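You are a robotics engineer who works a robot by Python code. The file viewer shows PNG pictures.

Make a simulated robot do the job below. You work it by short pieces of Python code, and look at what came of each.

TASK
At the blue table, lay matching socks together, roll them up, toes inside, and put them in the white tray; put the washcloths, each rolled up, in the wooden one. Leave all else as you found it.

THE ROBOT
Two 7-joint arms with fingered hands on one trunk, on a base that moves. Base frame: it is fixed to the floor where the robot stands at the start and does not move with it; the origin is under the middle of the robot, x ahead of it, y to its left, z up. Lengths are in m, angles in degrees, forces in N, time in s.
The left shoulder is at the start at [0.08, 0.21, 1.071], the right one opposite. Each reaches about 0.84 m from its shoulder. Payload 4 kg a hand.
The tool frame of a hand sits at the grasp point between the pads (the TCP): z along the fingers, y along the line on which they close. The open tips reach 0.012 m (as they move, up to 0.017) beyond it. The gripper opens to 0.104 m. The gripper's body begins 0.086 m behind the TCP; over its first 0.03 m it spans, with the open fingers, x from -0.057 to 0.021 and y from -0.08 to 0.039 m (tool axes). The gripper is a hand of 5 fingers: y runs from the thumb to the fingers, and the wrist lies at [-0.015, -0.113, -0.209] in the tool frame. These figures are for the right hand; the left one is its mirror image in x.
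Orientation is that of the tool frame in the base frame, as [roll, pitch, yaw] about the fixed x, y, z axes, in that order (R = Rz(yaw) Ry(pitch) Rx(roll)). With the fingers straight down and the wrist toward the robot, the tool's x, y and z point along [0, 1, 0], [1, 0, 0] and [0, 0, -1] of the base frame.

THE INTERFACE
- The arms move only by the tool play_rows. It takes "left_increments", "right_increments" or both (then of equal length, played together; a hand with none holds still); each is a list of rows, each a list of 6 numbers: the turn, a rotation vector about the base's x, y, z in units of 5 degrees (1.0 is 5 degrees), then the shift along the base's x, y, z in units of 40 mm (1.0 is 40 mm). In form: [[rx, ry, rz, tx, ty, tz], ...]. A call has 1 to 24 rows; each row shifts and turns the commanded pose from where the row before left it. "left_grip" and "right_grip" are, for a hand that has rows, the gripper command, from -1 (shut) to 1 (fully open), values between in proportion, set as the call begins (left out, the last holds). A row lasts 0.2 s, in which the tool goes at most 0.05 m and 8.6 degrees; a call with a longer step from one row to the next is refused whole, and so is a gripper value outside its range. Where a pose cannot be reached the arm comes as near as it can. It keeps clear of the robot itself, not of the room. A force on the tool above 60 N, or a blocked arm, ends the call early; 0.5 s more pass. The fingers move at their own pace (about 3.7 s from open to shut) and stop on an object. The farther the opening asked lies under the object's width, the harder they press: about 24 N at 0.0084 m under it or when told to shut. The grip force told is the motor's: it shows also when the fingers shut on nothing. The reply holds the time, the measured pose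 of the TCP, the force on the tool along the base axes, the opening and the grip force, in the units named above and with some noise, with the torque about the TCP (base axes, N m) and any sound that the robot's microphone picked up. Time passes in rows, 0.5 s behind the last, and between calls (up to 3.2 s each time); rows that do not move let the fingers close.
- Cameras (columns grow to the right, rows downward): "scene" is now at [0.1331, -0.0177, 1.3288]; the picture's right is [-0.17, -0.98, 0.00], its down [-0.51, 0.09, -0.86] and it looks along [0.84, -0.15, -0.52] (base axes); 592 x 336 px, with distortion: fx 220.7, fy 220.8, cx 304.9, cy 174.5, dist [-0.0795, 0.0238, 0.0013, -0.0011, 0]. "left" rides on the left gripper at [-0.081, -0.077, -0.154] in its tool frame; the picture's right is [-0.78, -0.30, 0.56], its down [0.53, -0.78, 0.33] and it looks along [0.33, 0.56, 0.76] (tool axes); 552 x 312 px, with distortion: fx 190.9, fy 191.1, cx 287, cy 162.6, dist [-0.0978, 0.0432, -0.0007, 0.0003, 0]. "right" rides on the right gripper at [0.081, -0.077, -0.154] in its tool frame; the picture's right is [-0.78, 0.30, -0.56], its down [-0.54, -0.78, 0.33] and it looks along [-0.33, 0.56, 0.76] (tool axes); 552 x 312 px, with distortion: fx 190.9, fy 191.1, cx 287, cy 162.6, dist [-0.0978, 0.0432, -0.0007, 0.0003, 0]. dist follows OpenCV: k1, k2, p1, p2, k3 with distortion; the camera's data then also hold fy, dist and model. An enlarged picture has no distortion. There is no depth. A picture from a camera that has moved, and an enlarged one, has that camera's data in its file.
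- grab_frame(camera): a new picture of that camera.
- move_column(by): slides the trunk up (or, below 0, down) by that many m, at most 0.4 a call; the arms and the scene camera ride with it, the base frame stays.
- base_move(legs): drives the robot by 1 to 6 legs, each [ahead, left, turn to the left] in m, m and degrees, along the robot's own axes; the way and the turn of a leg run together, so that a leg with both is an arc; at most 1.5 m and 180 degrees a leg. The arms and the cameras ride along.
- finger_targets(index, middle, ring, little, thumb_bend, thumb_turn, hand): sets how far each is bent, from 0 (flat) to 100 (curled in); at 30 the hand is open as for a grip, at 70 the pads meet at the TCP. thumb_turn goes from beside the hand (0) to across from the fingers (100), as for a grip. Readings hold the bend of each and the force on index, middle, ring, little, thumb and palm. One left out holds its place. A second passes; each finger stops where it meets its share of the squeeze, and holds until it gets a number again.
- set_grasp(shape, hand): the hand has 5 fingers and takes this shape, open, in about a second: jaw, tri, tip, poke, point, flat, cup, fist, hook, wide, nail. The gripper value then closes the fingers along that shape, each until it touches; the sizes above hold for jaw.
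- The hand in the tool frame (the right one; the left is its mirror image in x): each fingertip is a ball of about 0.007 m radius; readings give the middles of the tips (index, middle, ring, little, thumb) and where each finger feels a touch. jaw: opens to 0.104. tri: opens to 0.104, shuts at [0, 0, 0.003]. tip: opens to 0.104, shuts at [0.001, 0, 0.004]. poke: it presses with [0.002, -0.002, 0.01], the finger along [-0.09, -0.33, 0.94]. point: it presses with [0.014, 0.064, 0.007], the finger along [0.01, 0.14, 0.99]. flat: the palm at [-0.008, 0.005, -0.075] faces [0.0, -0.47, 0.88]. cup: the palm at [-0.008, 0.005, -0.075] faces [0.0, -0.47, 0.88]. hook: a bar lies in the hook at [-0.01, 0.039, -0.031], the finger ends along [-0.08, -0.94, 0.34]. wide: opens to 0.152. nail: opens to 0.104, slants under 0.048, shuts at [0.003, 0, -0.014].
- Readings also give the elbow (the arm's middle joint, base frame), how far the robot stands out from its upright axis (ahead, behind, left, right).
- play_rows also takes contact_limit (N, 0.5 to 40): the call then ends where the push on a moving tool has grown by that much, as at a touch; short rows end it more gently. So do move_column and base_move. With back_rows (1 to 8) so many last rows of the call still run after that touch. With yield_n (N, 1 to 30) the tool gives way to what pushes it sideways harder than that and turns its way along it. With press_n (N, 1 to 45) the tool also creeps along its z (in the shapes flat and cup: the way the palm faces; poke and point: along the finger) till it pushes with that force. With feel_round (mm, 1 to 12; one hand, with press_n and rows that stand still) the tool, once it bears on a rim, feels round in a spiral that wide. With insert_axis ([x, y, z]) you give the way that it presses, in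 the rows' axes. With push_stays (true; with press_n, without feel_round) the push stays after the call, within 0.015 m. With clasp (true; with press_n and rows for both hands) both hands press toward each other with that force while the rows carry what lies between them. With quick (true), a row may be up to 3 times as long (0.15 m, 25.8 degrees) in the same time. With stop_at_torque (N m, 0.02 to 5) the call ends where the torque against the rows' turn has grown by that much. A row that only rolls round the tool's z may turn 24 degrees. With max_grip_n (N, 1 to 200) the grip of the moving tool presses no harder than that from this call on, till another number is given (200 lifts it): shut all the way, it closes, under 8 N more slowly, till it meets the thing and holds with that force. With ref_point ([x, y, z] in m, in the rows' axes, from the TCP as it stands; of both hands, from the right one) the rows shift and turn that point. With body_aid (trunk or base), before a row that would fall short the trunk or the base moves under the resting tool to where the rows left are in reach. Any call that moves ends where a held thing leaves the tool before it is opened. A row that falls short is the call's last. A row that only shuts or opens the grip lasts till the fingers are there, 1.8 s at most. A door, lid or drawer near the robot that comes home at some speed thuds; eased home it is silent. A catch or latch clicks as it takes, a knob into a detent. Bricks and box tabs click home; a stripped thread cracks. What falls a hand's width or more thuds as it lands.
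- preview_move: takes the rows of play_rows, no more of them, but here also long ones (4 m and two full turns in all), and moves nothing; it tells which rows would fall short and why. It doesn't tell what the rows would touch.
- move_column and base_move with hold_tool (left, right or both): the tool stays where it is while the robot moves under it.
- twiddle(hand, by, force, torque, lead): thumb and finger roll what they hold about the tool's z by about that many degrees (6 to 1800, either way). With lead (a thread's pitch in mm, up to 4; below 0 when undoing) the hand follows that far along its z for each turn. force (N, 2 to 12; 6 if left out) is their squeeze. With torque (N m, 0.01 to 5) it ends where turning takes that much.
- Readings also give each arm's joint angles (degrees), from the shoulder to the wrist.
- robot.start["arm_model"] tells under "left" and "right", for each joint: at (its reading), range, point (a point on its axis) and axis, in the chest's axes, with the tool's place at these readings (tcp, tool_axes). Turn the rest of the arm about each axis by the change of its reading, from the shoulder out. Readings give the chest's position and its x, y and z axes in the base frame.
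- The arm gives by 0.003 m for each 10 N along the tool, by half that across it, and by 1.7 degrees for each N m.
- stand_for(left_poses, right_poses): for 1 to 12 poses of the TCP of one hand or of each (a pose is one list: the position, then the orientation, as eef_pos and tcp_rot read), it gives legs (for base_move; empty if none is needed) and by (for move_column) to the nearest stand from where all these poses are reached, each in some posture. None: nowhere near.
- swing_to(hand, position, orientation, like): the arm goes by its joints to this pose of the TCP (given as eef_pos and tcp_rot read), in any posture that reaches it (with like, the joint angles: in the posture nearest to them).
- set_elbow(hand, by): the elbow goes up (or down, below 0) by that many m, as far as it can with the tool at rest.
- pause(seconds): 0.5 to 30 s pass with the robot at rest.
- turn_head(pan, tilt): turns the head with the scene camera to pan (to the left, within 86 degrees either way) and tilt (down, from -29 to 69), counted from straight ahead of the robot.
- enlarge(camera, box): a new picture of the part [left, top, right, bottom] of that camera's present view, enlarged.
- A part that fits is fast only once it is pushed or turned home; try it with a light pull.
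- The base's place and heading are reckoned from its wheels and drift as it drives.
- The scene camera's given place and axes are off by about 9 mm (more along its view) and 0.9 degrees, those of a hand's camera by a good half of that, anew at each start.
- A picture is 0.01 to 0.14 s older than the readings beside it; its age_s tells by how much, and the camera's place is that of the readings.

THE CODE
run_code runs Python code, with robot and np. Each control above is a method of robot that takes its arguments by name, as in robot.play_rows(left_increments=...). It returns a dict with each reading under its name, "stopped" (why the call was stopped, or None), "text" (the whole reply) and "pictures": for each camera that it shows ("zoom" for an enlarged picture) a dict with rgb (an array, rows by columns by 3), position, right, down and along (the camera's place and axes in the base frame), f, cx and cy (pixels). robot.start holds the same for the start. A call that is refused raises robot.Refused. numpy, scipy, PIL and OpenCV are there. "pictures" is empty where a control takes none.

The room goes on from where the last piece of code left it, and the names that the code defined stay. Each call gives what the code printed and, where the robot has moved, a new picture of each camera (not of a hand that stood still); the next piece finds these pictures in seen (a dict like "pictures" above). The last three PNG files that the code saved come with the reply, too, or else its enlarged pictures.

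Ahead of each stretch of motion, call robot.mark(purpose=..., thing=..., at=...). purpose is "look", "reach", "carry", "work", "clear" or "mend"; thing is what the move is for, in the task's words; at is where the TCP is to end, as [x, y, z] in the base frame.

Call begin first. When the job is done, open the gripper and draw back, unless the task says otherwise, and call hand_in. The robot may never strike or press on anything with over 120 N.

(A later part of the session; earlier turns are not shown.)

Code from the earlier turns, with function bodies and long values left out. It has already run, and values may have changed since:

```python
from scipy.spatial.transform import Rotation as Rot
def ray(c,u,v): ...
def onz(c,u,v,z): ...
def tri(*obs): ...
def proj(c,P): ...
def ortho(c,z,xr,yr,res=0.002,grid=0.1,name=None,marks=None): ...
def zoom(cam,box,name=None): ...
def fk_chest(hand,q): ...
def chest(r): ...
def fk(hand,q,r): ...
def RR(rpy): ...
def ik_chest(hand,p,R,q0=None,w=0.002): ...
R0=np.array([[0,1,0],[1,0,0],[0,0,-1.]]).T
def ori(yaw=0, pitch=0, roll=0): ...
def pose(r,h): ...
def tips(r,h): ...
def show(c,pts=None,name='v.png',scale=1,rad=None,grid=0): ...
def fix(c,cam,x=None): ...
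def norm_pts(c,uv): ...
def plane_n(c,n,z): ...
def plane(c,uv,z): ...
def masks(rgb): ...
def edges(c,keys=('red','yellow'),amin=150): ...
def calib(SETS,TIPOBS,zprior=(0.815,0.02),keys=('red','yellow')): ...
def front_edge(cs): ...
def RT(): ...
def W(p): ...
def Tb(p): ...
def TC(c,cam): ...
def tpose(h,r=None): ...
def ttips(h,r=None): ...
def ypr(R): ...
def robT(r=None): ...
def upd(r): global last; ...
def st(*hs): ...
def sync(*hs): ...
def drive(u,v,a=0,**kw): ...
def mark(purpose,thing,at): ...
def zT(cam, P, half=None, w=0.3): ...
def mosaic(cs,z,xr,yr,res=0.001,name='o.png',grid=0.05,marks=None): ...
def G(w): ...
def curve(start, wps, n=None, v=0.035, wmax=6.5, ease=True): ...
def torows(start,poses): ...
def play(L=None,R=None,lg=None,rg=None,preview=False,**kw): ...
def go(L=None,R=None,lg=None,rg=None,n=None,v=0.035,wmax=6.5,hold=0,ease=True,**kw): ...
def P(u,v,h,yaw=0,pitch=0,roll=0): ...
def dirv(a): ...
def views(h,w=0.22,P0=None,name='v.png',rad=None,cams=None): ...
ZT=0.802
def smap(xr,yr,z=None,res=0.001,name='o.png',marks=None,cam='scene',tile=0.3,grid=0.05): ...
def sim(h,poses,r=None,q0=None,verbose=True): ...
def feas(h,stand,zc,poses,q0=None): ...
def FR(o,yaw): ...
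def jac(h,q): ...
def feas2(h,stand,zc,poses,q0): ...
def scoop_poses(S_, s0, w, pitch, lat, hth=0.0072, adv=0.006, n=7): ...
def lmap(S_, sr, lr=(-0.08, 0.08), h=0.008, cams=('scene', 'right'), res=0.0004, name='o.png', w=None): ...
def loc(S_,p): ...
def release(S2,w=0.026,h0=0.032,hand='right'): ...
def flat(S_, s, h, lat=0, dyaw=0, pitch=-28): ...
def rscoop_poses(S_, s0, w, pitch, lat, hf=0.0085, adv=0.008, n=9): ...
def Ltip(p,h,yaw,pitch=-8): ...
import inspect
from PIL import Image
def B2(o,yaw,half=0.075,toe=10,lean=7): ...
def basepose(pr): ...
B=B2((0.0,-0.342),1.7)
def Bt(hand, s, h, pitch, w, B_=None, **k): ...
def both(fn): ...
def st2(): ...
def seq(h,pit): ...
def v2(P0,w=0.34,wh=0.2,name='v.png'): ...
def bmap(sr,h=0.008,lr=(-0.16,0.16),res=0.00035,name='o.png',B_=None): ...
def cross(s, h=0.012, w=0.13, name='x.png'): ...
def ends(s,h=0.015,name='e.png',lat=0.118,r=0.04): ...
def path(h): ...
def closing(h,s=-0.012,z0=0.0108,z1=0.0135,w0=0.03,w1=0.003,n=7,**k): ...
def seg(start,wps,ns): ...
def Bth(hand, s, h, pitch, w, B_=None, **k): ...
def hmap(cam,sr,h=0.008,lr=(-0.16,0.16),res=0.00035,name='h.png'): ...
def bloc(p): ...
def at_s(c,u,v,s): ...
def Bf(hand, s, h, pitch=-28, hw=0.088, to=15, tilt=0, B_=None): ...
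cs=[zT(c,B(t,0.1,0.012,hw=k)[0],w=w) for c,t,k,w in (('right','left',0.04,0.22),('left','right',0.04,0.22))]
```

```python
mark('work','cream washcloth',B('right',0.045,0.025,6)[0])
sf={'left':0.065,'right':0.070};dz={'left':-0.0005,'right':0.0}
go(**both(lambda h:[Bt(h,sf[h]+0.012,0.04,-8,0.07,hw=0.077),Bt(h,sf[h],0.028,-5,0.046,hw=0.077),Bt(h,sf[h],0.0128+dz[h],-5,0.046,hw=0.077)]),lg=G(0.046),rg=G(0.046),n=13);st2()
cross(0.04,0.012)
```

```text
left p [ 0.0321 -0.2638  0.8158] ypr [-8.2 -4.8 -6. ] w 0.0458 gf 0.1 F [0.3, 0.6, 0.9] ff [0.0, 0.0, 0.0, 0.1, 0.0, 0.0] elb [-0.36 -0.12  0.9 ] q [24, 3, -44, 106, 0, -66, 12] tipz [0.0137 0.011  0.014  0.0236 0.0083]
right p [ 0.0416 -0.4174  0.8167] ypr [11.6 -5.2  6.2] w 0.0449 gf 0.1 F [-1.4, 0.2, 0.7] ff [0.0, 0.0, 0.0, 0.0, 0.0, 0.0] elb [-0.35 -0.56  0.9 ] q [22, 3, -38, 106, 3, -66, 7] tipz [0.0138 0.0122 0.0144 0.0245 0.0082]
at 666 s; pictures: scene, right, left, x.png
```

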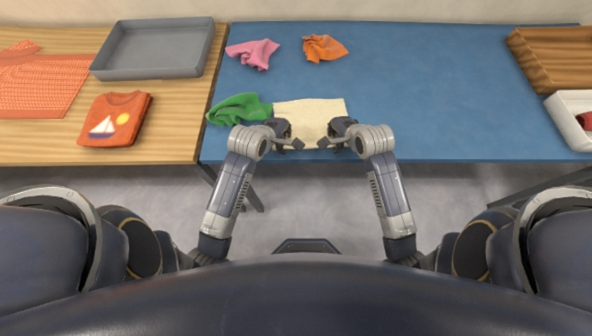

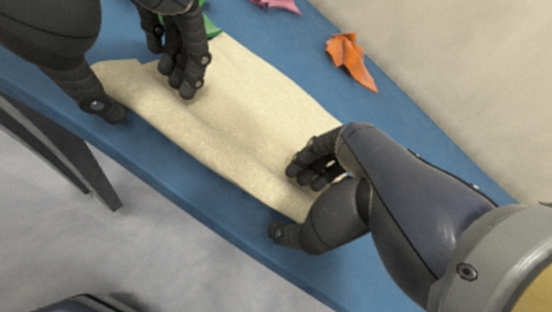

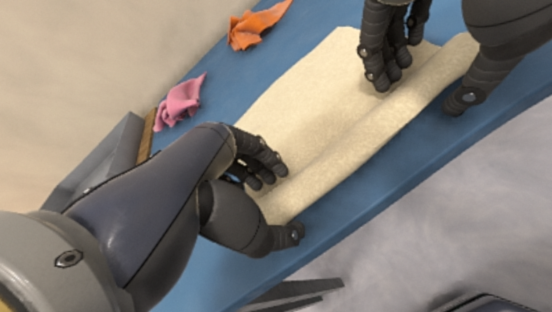

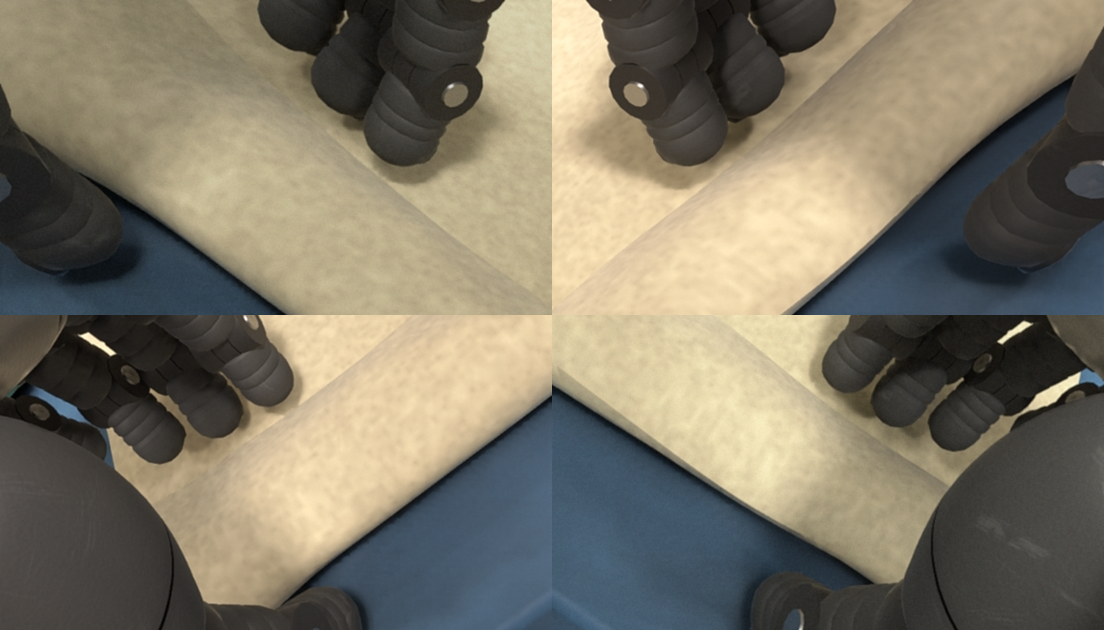

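```python
CR=[(-0.004,0.0125,-5,0.040),(-0.008,0.0125,-5,0.035),(-0.012,0.0125,-4,0.029),(-0.015,0.0125,-2,0.024),(-0.016,0.014,0,0.018),(-0.015,0.017,3,0.013),(-0.014,0.02,5,0.007),(-0.014,0.021,6,0.003),(-0.014,0.021,6,0.002),(-0.014,0.021,6,0.002)]
play(**both(lambda h:[Bt(h,sf[h]+s,z+dz[h],p,w,hw=0.077) for s,z,p,w in CR]),lg=-1,rg=-1,max_grip_n=8);st2()
cross(0.045,0.02);ends(0.045,0.02)
```

```text
left p [ 0.0405 -0.2635  0.8274] ypr [-8.1  5.7 -7.8] w 0.0 gf 7.9 F [-0.8, 1.0, -0.1] ff [0.0, 0.0, 0.0, 0.0, 0.1, 0.1] elb [-0.29 -0.09  0.91] q [23, 18, -46, 101, 11, -81, 20] tipz [0.0211 0.0183 0.0207 0.0312 0.0228]
right p [ 0.0501 -0.4174  0.8279] ypr [11.5  5.9  8. ] w 0.0 gf 7.7 F [-0.7, 0.7, 0.4] ff [0.0, 0.0, 0.0, 0.1, 0.0, 0.0] elb [-0.28 -0.59  0.91] q [23, 18, -42, 100, 12, -81, 16] tipz [0.0213 0.0184 0.0227 0.0314 0.0219]
at 669 s; pictures: scene, right, left, x.png, e.png
```

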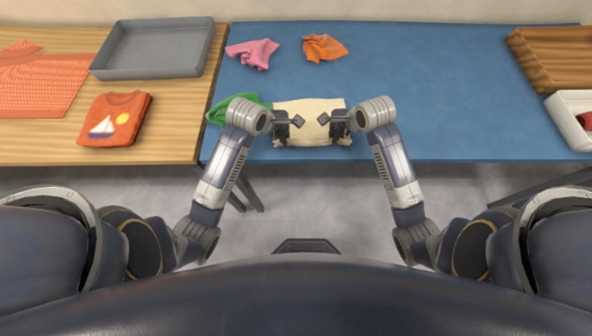

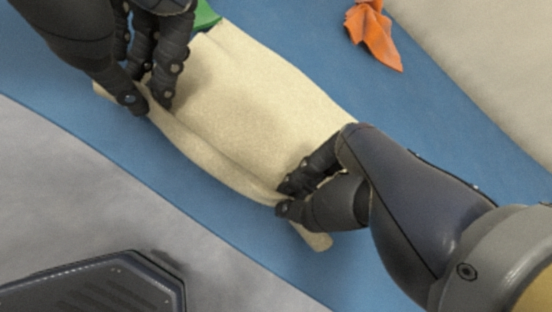

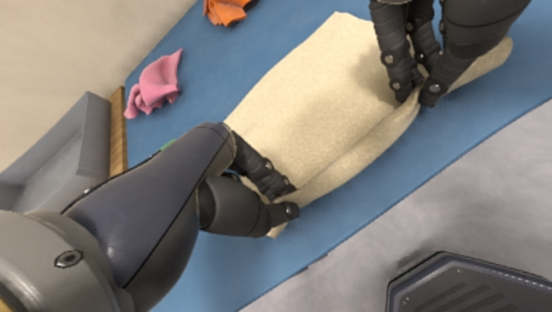

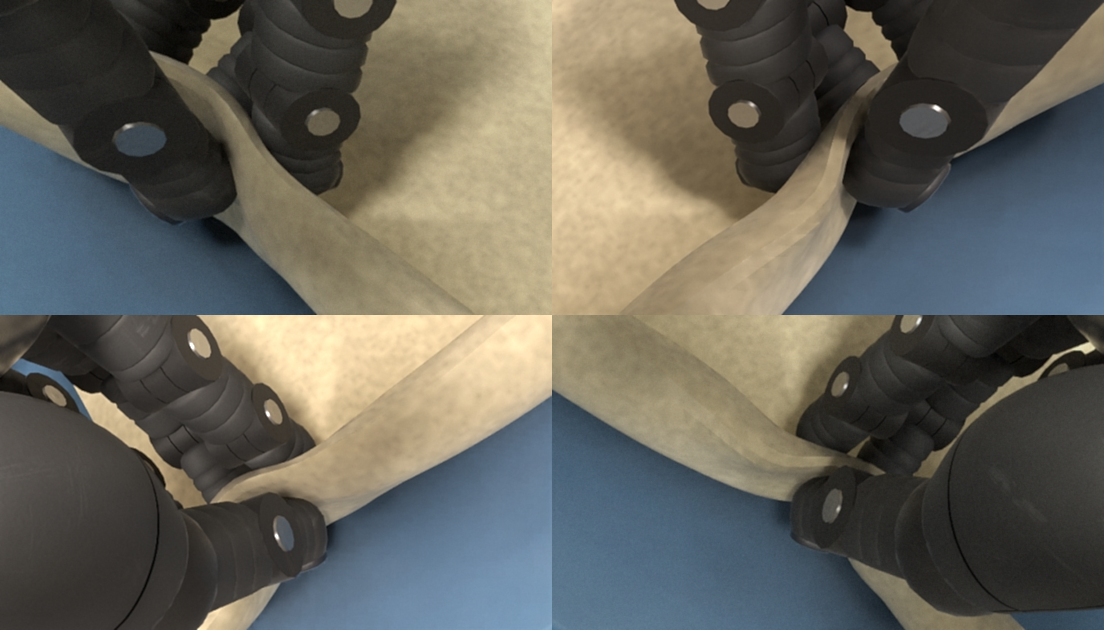

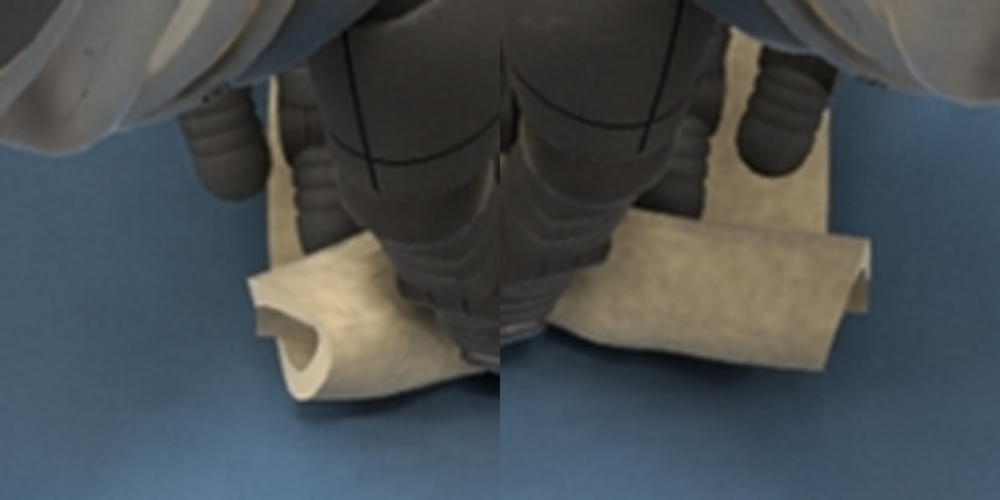

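```python
o={'left':-0.001,'right':0.002}
go(**both(lambda h:[B(h,0.036+o[h],0.034,16,hw=0.0775),B(h,0.028+o[h],0.038,34,hw=0.078),B(h,0.035+o[h],0.03,48,hw=0.078),B(h,0.044+o[h],0.025,54,hw=0.078)]),v=0.01,wmax=7);st2()
bmap((-0.02,0.24),h=0.012,res=0.0004);ends(0.04,0.018)
```

```text
left p [ 0.0402 -0.2634  0.8277] ypr [-14.6  53.  -20. ] w 0.0 gf 7.9 F [-0.2, -0.1, -0.4] ff [0.0, 0.0, 0.0, 0.1, 0.0, 0.1] elb [-0.14 -0.1   0.99] q [5, 50, -33, 51, 42, -107, 22] tipz [0.0224 0.0186 0.0206 0.0221 0.0328]
right p [ 0.0479 -0.4185  0.8272] ypr [18.5 52.9 20.7] w 0.0 gf 7.7 F [-1.5, 0.4, 1.9] ff [0.0, 0.0, 0.1, 0.0, 0.0, 0.0] elb [-0.13 -0.58  0.99] q [6, 49, -31, 50, 41, -108, 19] tipz [0.0196 0.0163 0.0196 0.022  0.0316]
at 671 s; pictures: scene, right, left, o.png, e.png
```

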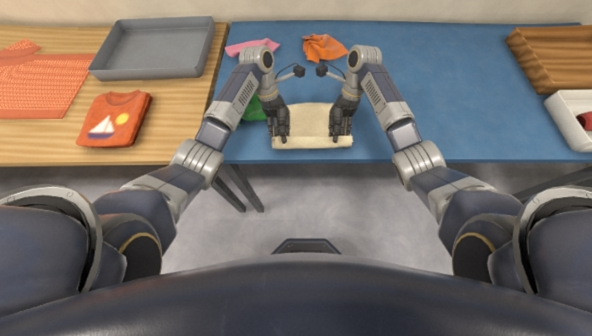

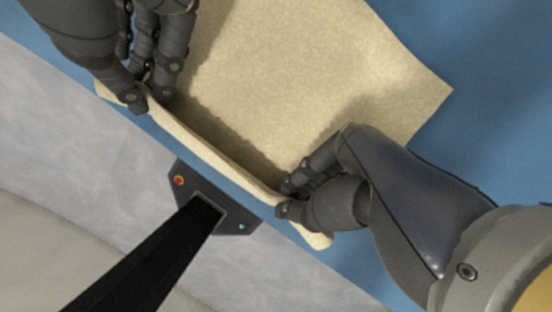

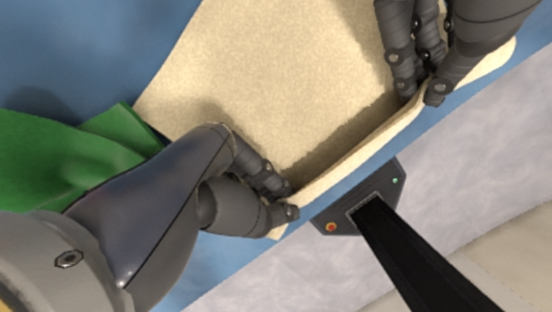

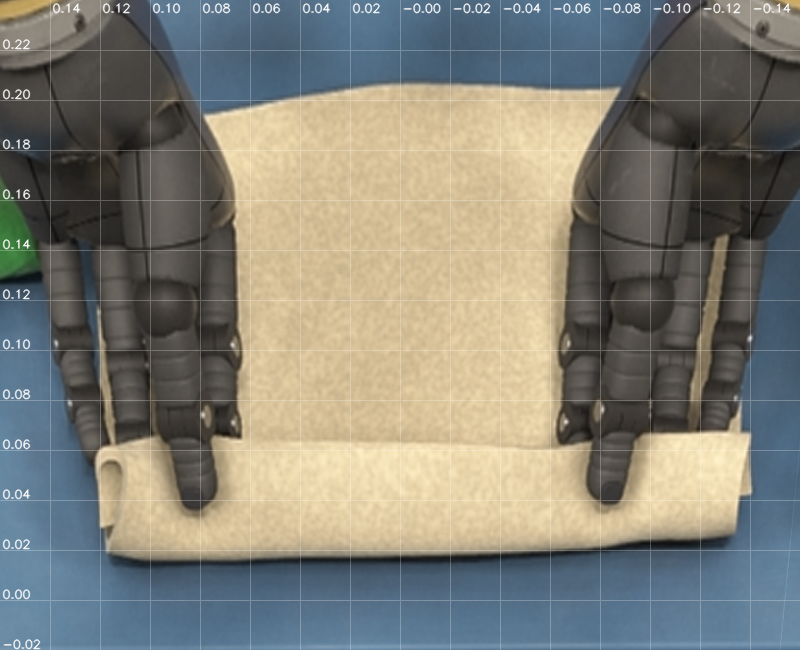

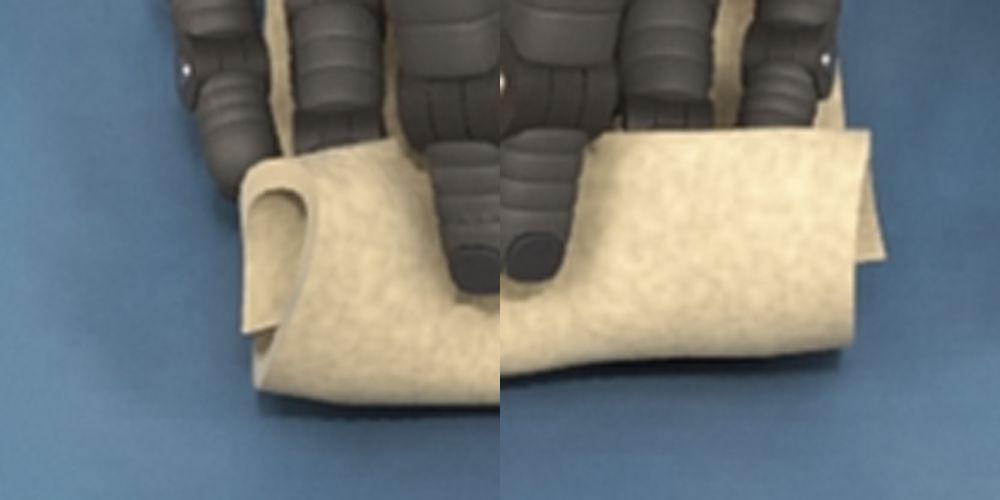

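```python
RAT=[(0.004,0.019,53,0.005),(0.011,0.0185,47,0.011),(0.019,0.018,40,0.016),(0.028,0.018,32,0.022),(0.037,0.019,26,0.027),(0.043,0.023,22,0.033),(0.044,0.029,18,0.039),(0.042,0.033,12,0.044),(0.038,0.035,5,0.05),(0.034,0.034,-2,0.052),(0.032,0.031,-8,0.052)]
def ratchet(h,sp,dz=0,w=0.052):
    play(**{'L' if h=='left' else 'R':[Bt(h,sp+s,z+dz,p,min(ww,w),hw=0.077) for s,z,p,ww in RAT],'lg' if h=='left' else 'rg':G(w)})
ratchet('left',0.043);st('left')
bmap((-0.02,0.12),h=0.012);cross(0.045,0.015,w=0.16)
```

```text
left p [ 0.0393 -0.2642  0.8325] ypr [-8.  -7.9 -5.4] w 0.0524 gf 0.0 F [0.0, -1.1, -1.1] ff [0.0, 0.0, 0.0, 0.0, 0.1, 0.0] elb [-0.36 -0.12  0.9 ] q [27, 4, -48, 108, -2, -65, 13] tipz [0.0317 0.0298 0.0324 0.0431 0.0228]
at 674 s; pictures: scene, left, o.png, x.png
```

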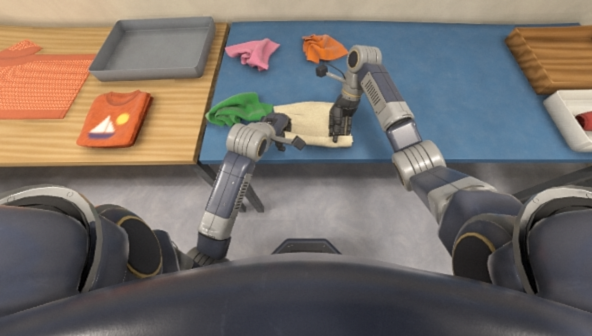

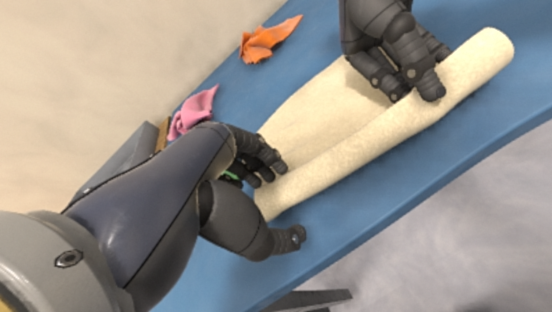

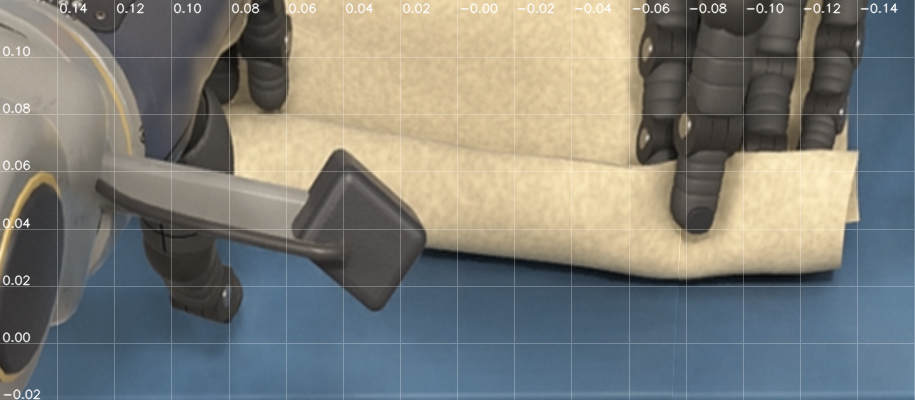

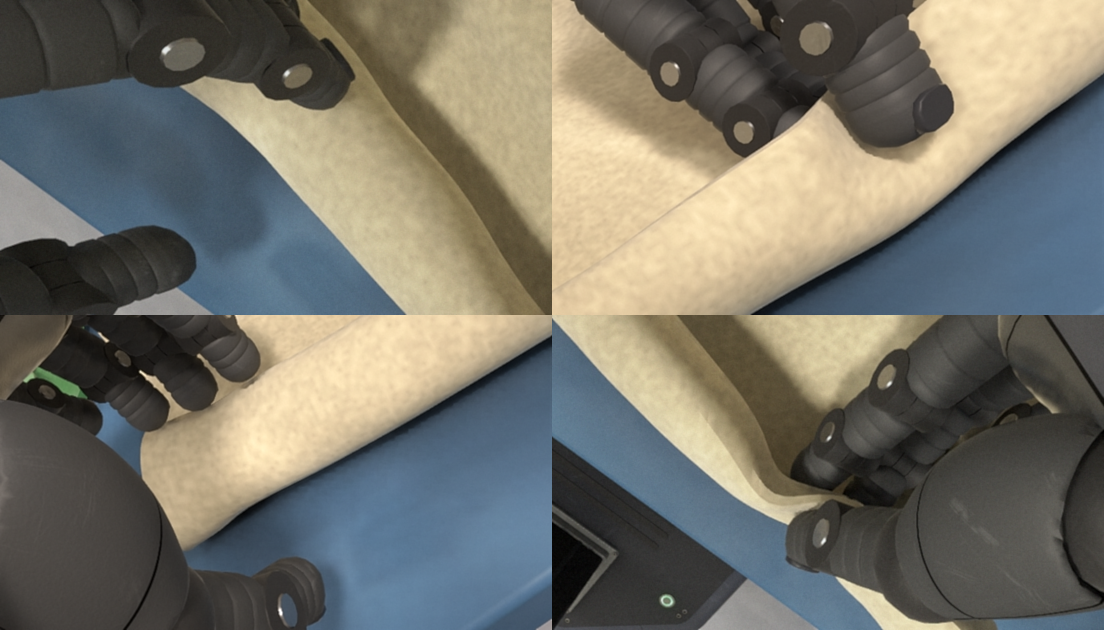

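```python
def cradle(h,sf,w0=0.052,hf=0.02,lift=0.005,hw=0.077,back=0.008,w1=0.004,ht=0.008):
    out=[];n=int(np.ceil((w0-w1)/0.0056))+1;t0=ttips(h)[:,2]-ZT;f0=t0[:3].mean();th0=t0[4]
    for i in range(1,n+1):
        w=max(w1,w0-0.0056*(i-0.3));a=min(1,i/3);g=np.clip((0.028-w)/(0.028-w1),0,1)
        zf=f0+(hf-f0)*a+lift*g;zt=th0+(ht-th0)*min(1,i/2.5)+(hf+lift-0.002-ht)*g
        out.append(Bt(h,sf-back*g,zf,np.degrees(np.arcsin((zt-zf)/(w+0.015))),w,hw=hw))
    return out
play(L=cradle('left',0.073,hw=0.072),lg=-1,max_grip_n=8);st('left')
bmap((-0.02,0.12),h=0.012);cross(0.05,0.02,w=0.14)
```

```text
left p [ 0.0522 -0.269   0.8296] ypr [-7.9 -6.2 -6. ] w 0.0 gf 8.3 F [-1.9, 0.0, -0.2] ff [0.0, 0.1, 0.0, 0.0, 0.1, 0.1] elb [-0.33 -0.1   0.9 ] q [25, 9, -48, 104, 1, -67, 17] tipz [0.0248 0.021  0.0258 0.0356 0.0221]
at 676 s; pictures: scene, left, o.png, x.png
```

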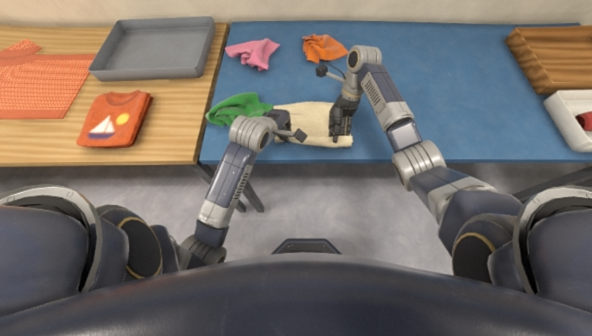

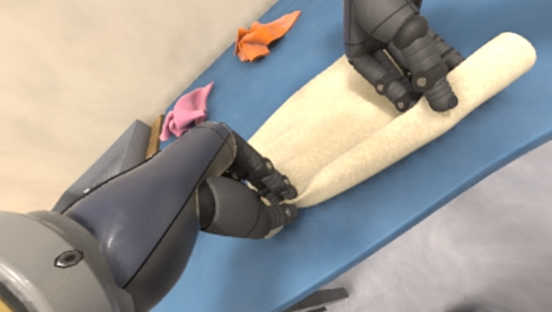

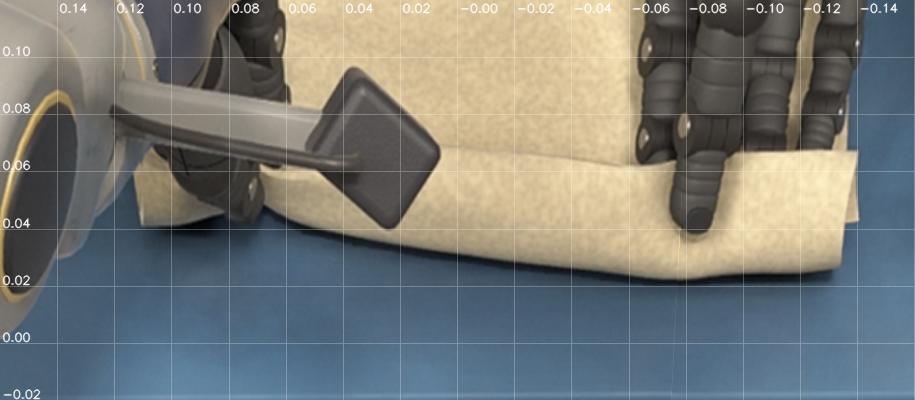

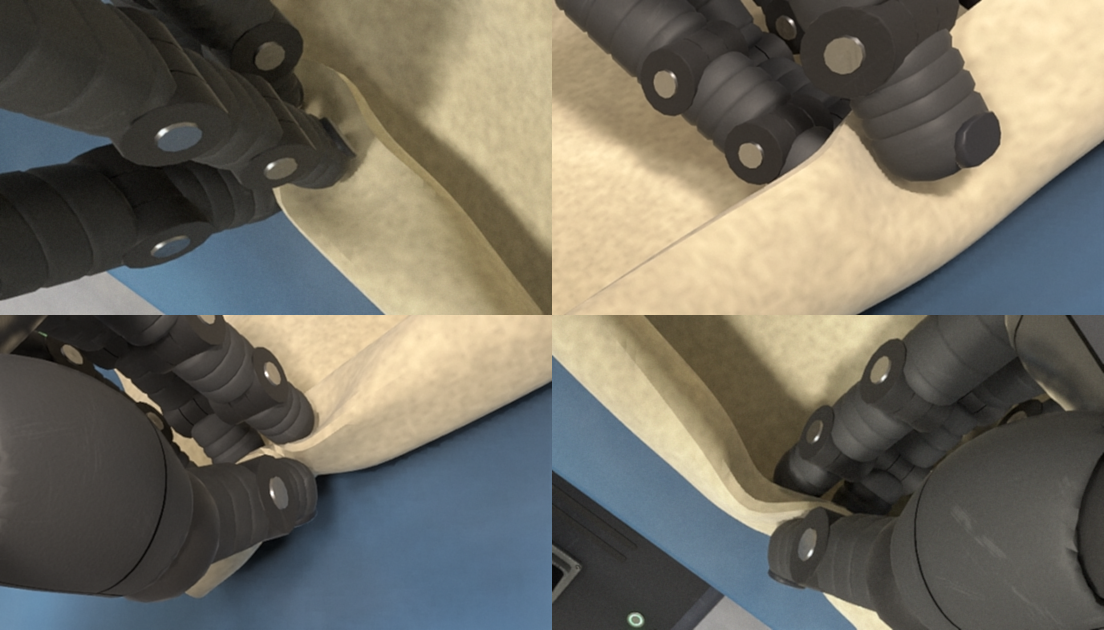

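```python
ratchet('right',0.046,dz=0.001);st('right')
bmap((-0.02,0.12),h=0.012);cross(0.05,0.015,w=0.16)
```

```text
right p [ 0.0468 -0.4176  0.8339] ypr [11.7 -8.   5.5] w 0.0538 gf 0.2 F [-0.3, -0.6, 1.6] ff [0.0, 0.1, 0.0, 0.0, 0.1, 0.0] elb [-0.35 -0.57  0.9 ] q [27, 3, -43, 108, 2, -65, 8] tipz [0.033  0.0312 0.0347 0.0441 0.0241]
at 679 s; pictures: scene, right, o.png, x.png
```

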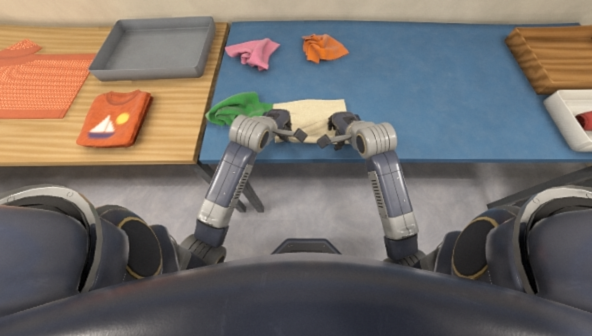

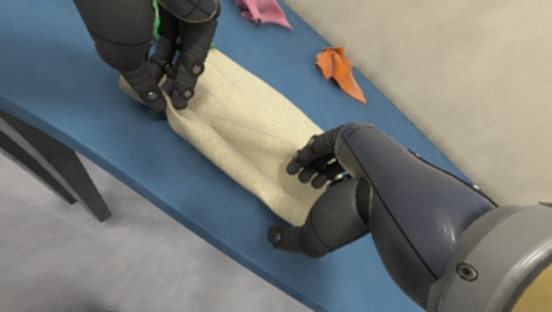

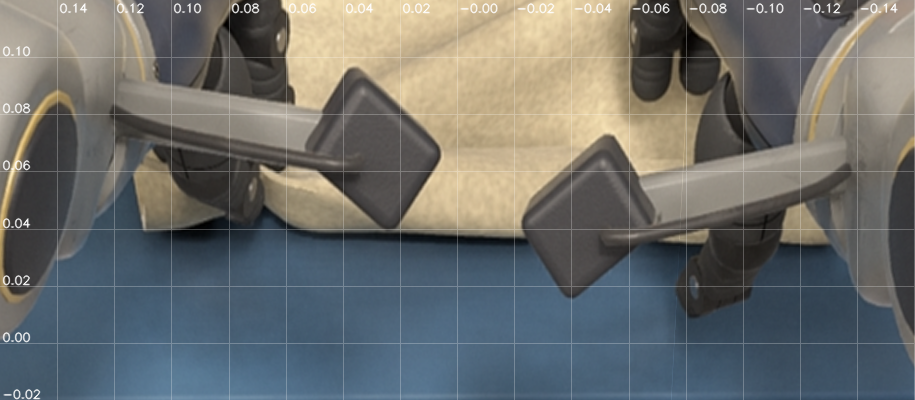

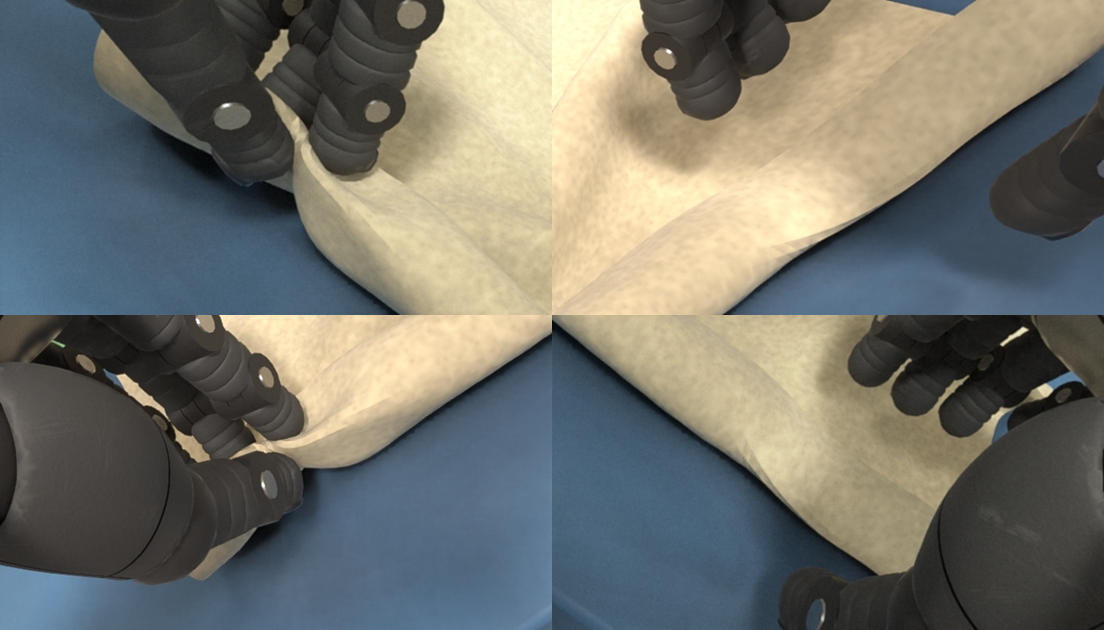

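```python
bmap((0.0,0.28),h=0.006,res=0.0004);hmap('left',(0,0.2),h=0.008,name='h.png',res=0.0004);hmap('right',(0,0.2),h=0.008,name='h2.png',res=0.0004)
```

```text
at 679 s; pictures: o.png, h.png, h2.png
```

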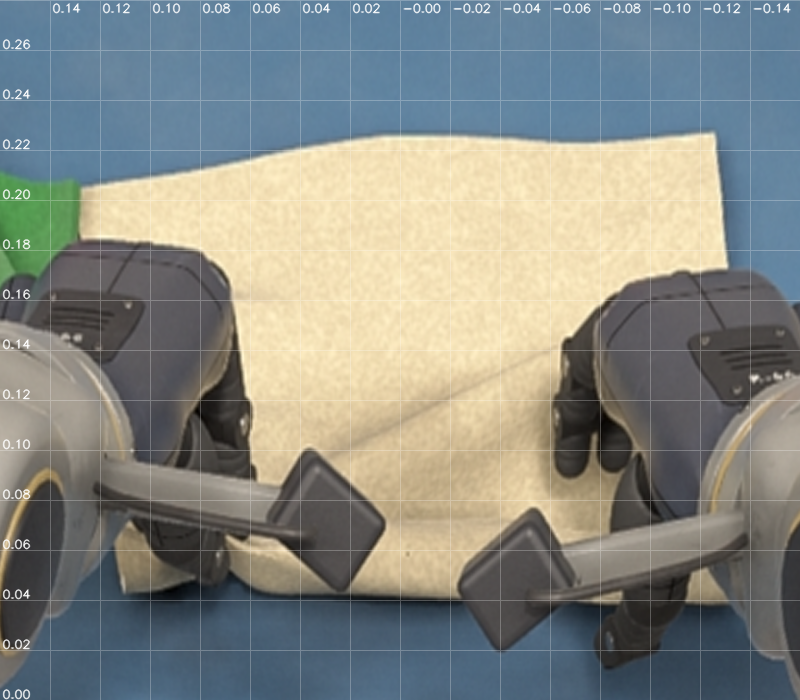

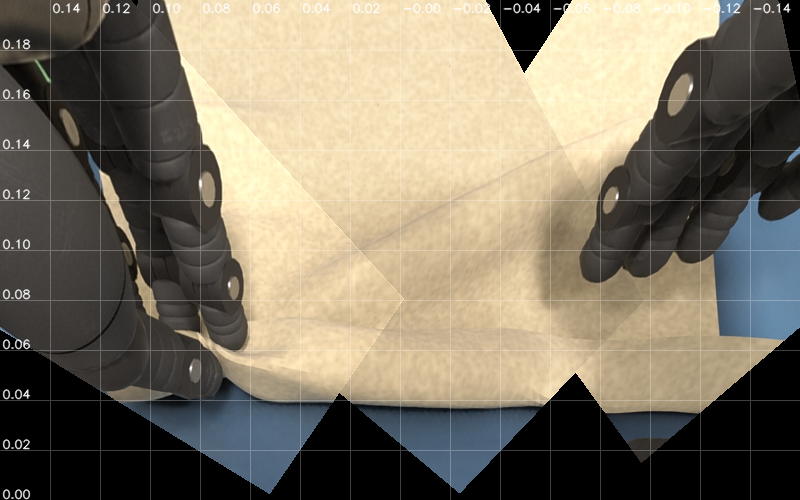

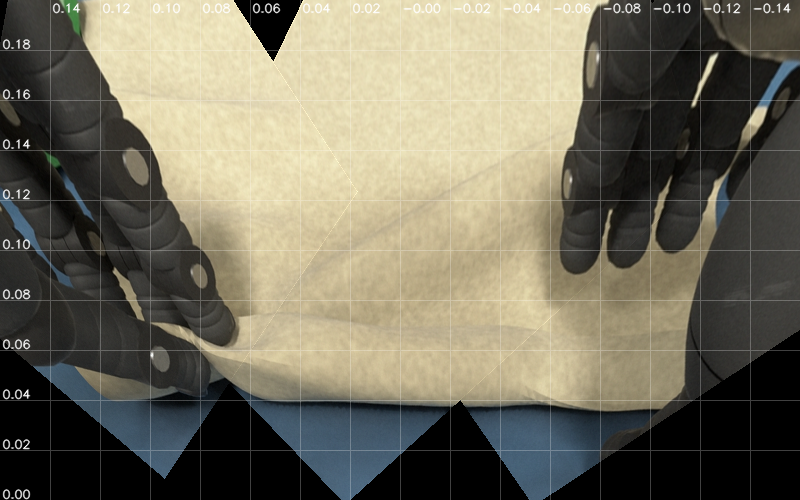

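```python
def B2(o,yaw,half=0.077):
    o=np.array([o[0],o[1],0.]);d=dirv(yaw);l=dirv(yaw+90)
    def B(hand,s,h,pitch=0,hw=None,to=None,le=None):
        k=1 if hand=='right' else -1;hw=half if hw is None else hw;f=np.clip(pitch/45,0,1)
        to=10-10*f if to is None else to;le=7+3*f if le is None else le
        p=o+s*d-k*hw*l;p[2]=ZT+h
        E=lambda a,x:Rot.from_euler(a,x,degrees=True).as_matrix()
        return (p,E('z',yaw)@E('y',pitch)@E('z',k*to)@E('x',k*le)@R0)
    return B
B=B2((0.0,-0.342),1.7)
mark('mend','cream washcloth',B('right',0.05,0.025,0)[0])
play(R=cradle('right',0.064,w0=0.053,hf=0.0145,lift=0.007,hw=0.085,back=0.006,w1=0.003,ht=0.0075),rg=-1,max_grip_n=8);st('right')
cross(0.05,0.02,w=0.14)
```

```text
right p [ 0.0508 -0.4262  0.8264] ypr [11.7 -6.3  5.8] w 0.0 gf 8.3 F [-0.5, 0.6, -0.1] ff [0.0, 0.0, 0.0, 0.1, 0.0, 0.1] elb [-0.34 -0.57  0.9 ] q [28, 5, -42, 107, 5, -66, 6] tipz [0.0222 0.0191 0.0221 0.032  0.0192]
at 682 s; pictures: scene, right, x.png
```

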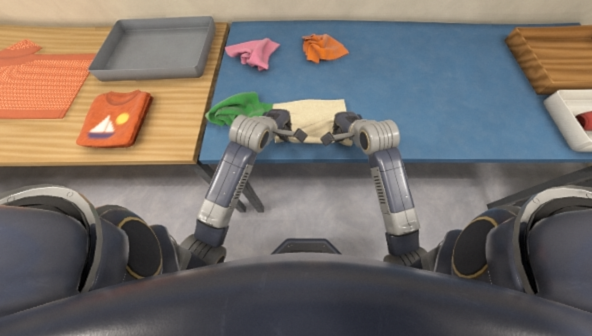

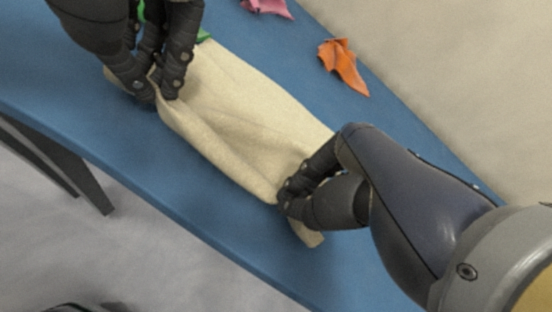

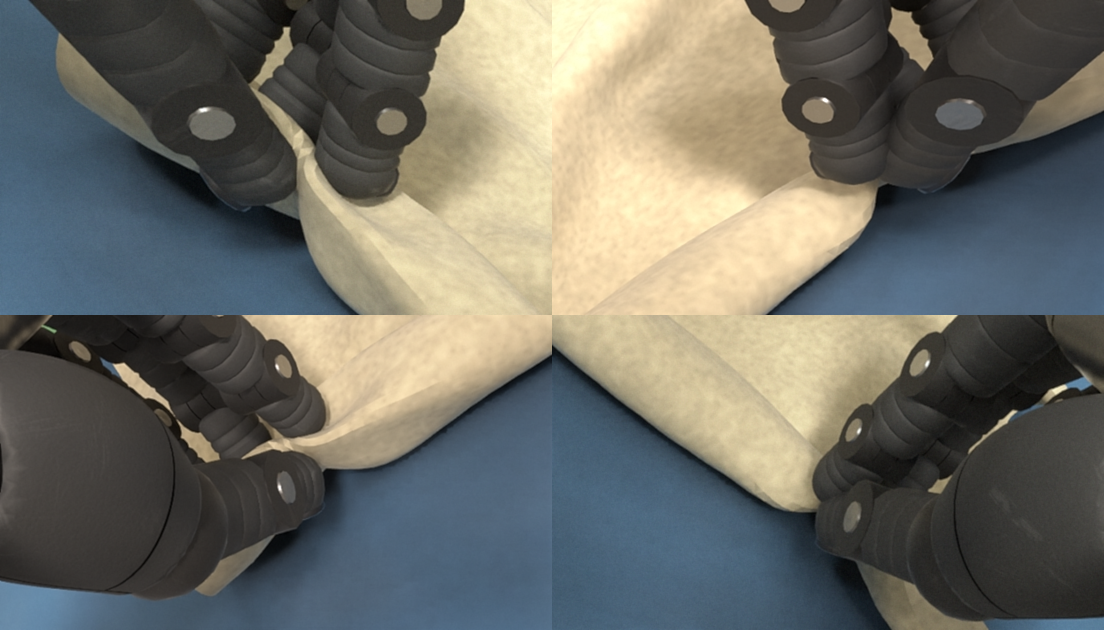

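```python
go(L=[B('left',0.042,0.04,4,hw=0.075),B('left',0.028,0.046,14,hw=0.079)],R=[B('right',0.038,0.038,4,hw=0.082),B('right',0.022,0.046,14,hw=0.076)],v=0.009);st2()
bmap((-0.02,0.26),h=0.012,res=0.0004);cross(0.025,0.035,w=0.16);ends(0.025,0.03)
```

```text
left p [ 0.0259 -0.2626  0.8477] ypr [-5.3 13.7 -9.7] w 0.0 gf 7.9 F [1.2, -0.7, -0.9] ff [0.0, 0.0, 0.1, 0.1, 0.0, 0.0] elb [-0.26 -0.08  0.92] q [22, 25, -46, 101, 17, -92, 28] tipz [0.043  0.0386 0.0409 0.0501 0.0451]
right p [ 0.0243 -0.4179  0.8481] ypr [ 8.8 13.7  9.4] w 0.0 gf 8.1 F [-1.5, 0.7, -0.3] ff [0.0, 0.0, 0.1, 0.1, 0.1, 0.0] elb [-0.26 -0.6   0.91] q [22, 22, -42, 103, 16, -94, 23] tipz [0.0445 0.0387 0.0422 0.05   0.0442]
at 683 s; pictures: scene, right, left, o.png, x.png, e.png
```

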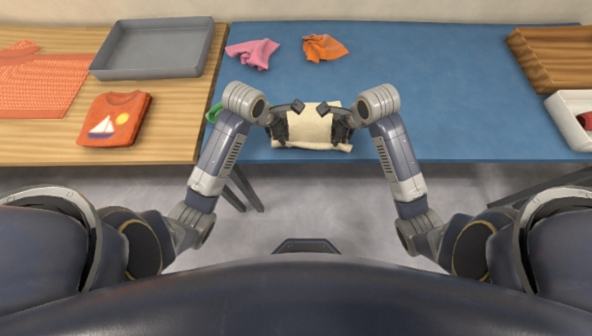

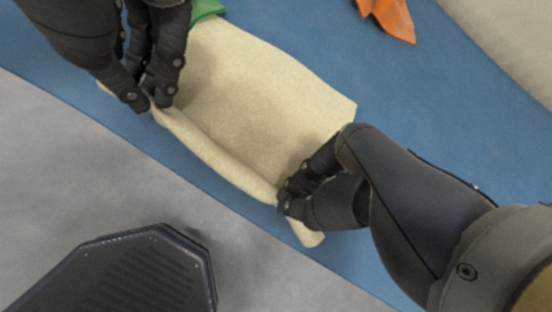

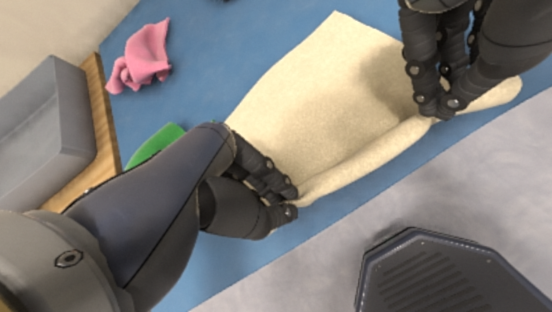

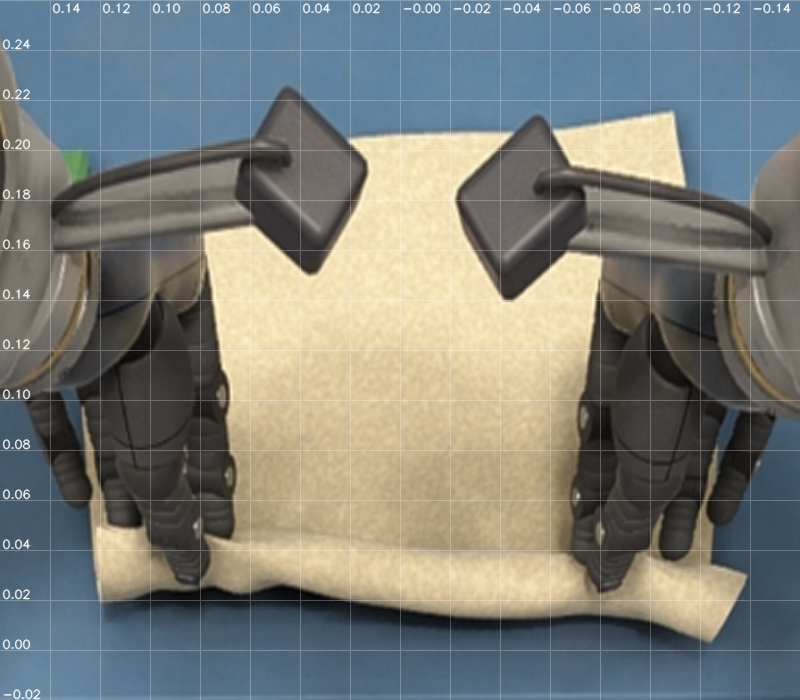

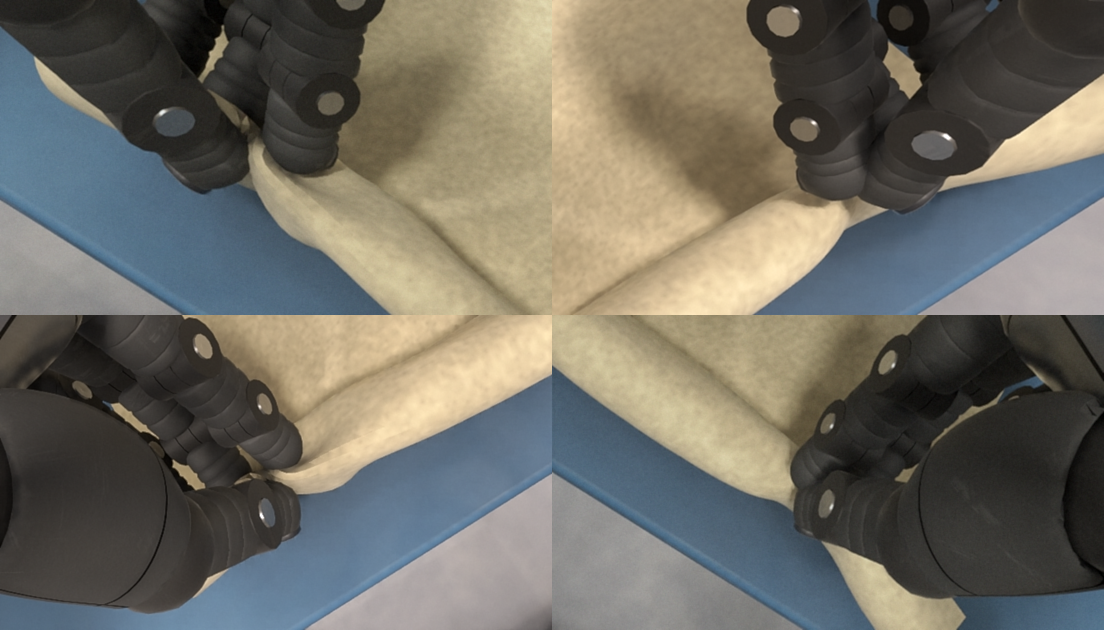

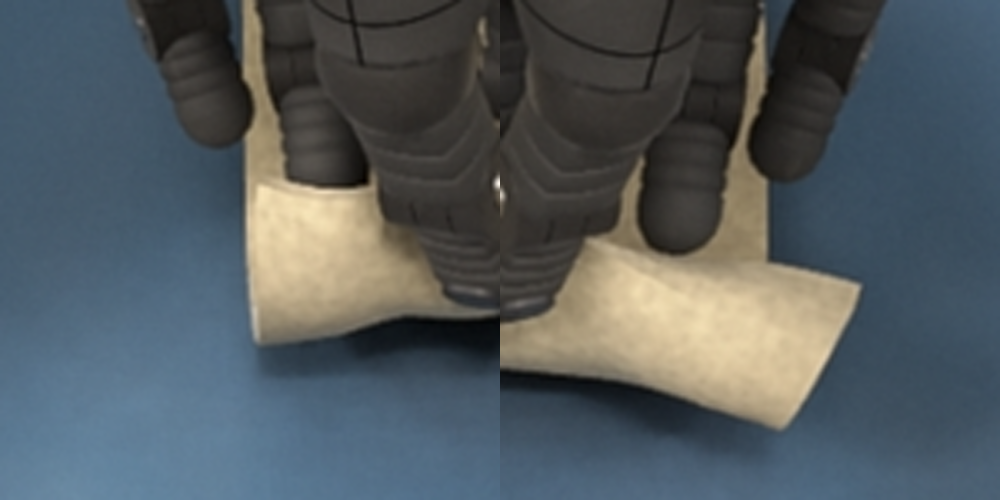

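```python
mark('work','cream washcloth',B('right',0.06,0.029,50)[0])
o={'left':-0.006,'right':0.004}
go(**both(lambda h:[B(h,0.034+o[h]*0.3,0.047,32,hw=0.0785),B(h,0.048+o[h]*0.7,0.039,46,hw=0.078),B(h,0.058+o[h],0.029,52,hw=0.078)]),v=0.01,wmax=7);st2()
bmap((-0.02,0.24),h=0.012,res=0.0004);ends(0.045,0.018);cross(0.05,0.02,w=0.16)
```

```text
left p [ 0.0496 -0.2626  0.8307] ypr [ 1.7 51.9 -9.9] w 0.0 gf 7.9 F [-1.2, -0.3, 2.8] ff [0.1, 0.0, 0.0, 0.1, 0.0, 0.1] elb [-0.14 -0.1   0.99] q [5, 50, -34, 54, 39, -107, 32] tipz [0.0245 0.0227 0.0252 0.0302 0.0362]
right p [ 0.0636 -0.418   0.831 ] ypr [ 1.9 52.2 10. ] w 0.0 gf 8.4 F [-0.6, -0.5, 1.4] ff [0.1, 0.0, 0.0, 0.0, 0.1, 0.0] elb [-0.12 -0.58  1.  ] q [5, 51, -31, 51, 37, -107, 28] tipz [0.028  0.0212 0.0263 0.0296 0.0316]
at 685 s; pictures: scene, right, left, o.png, e.png, x.png
```

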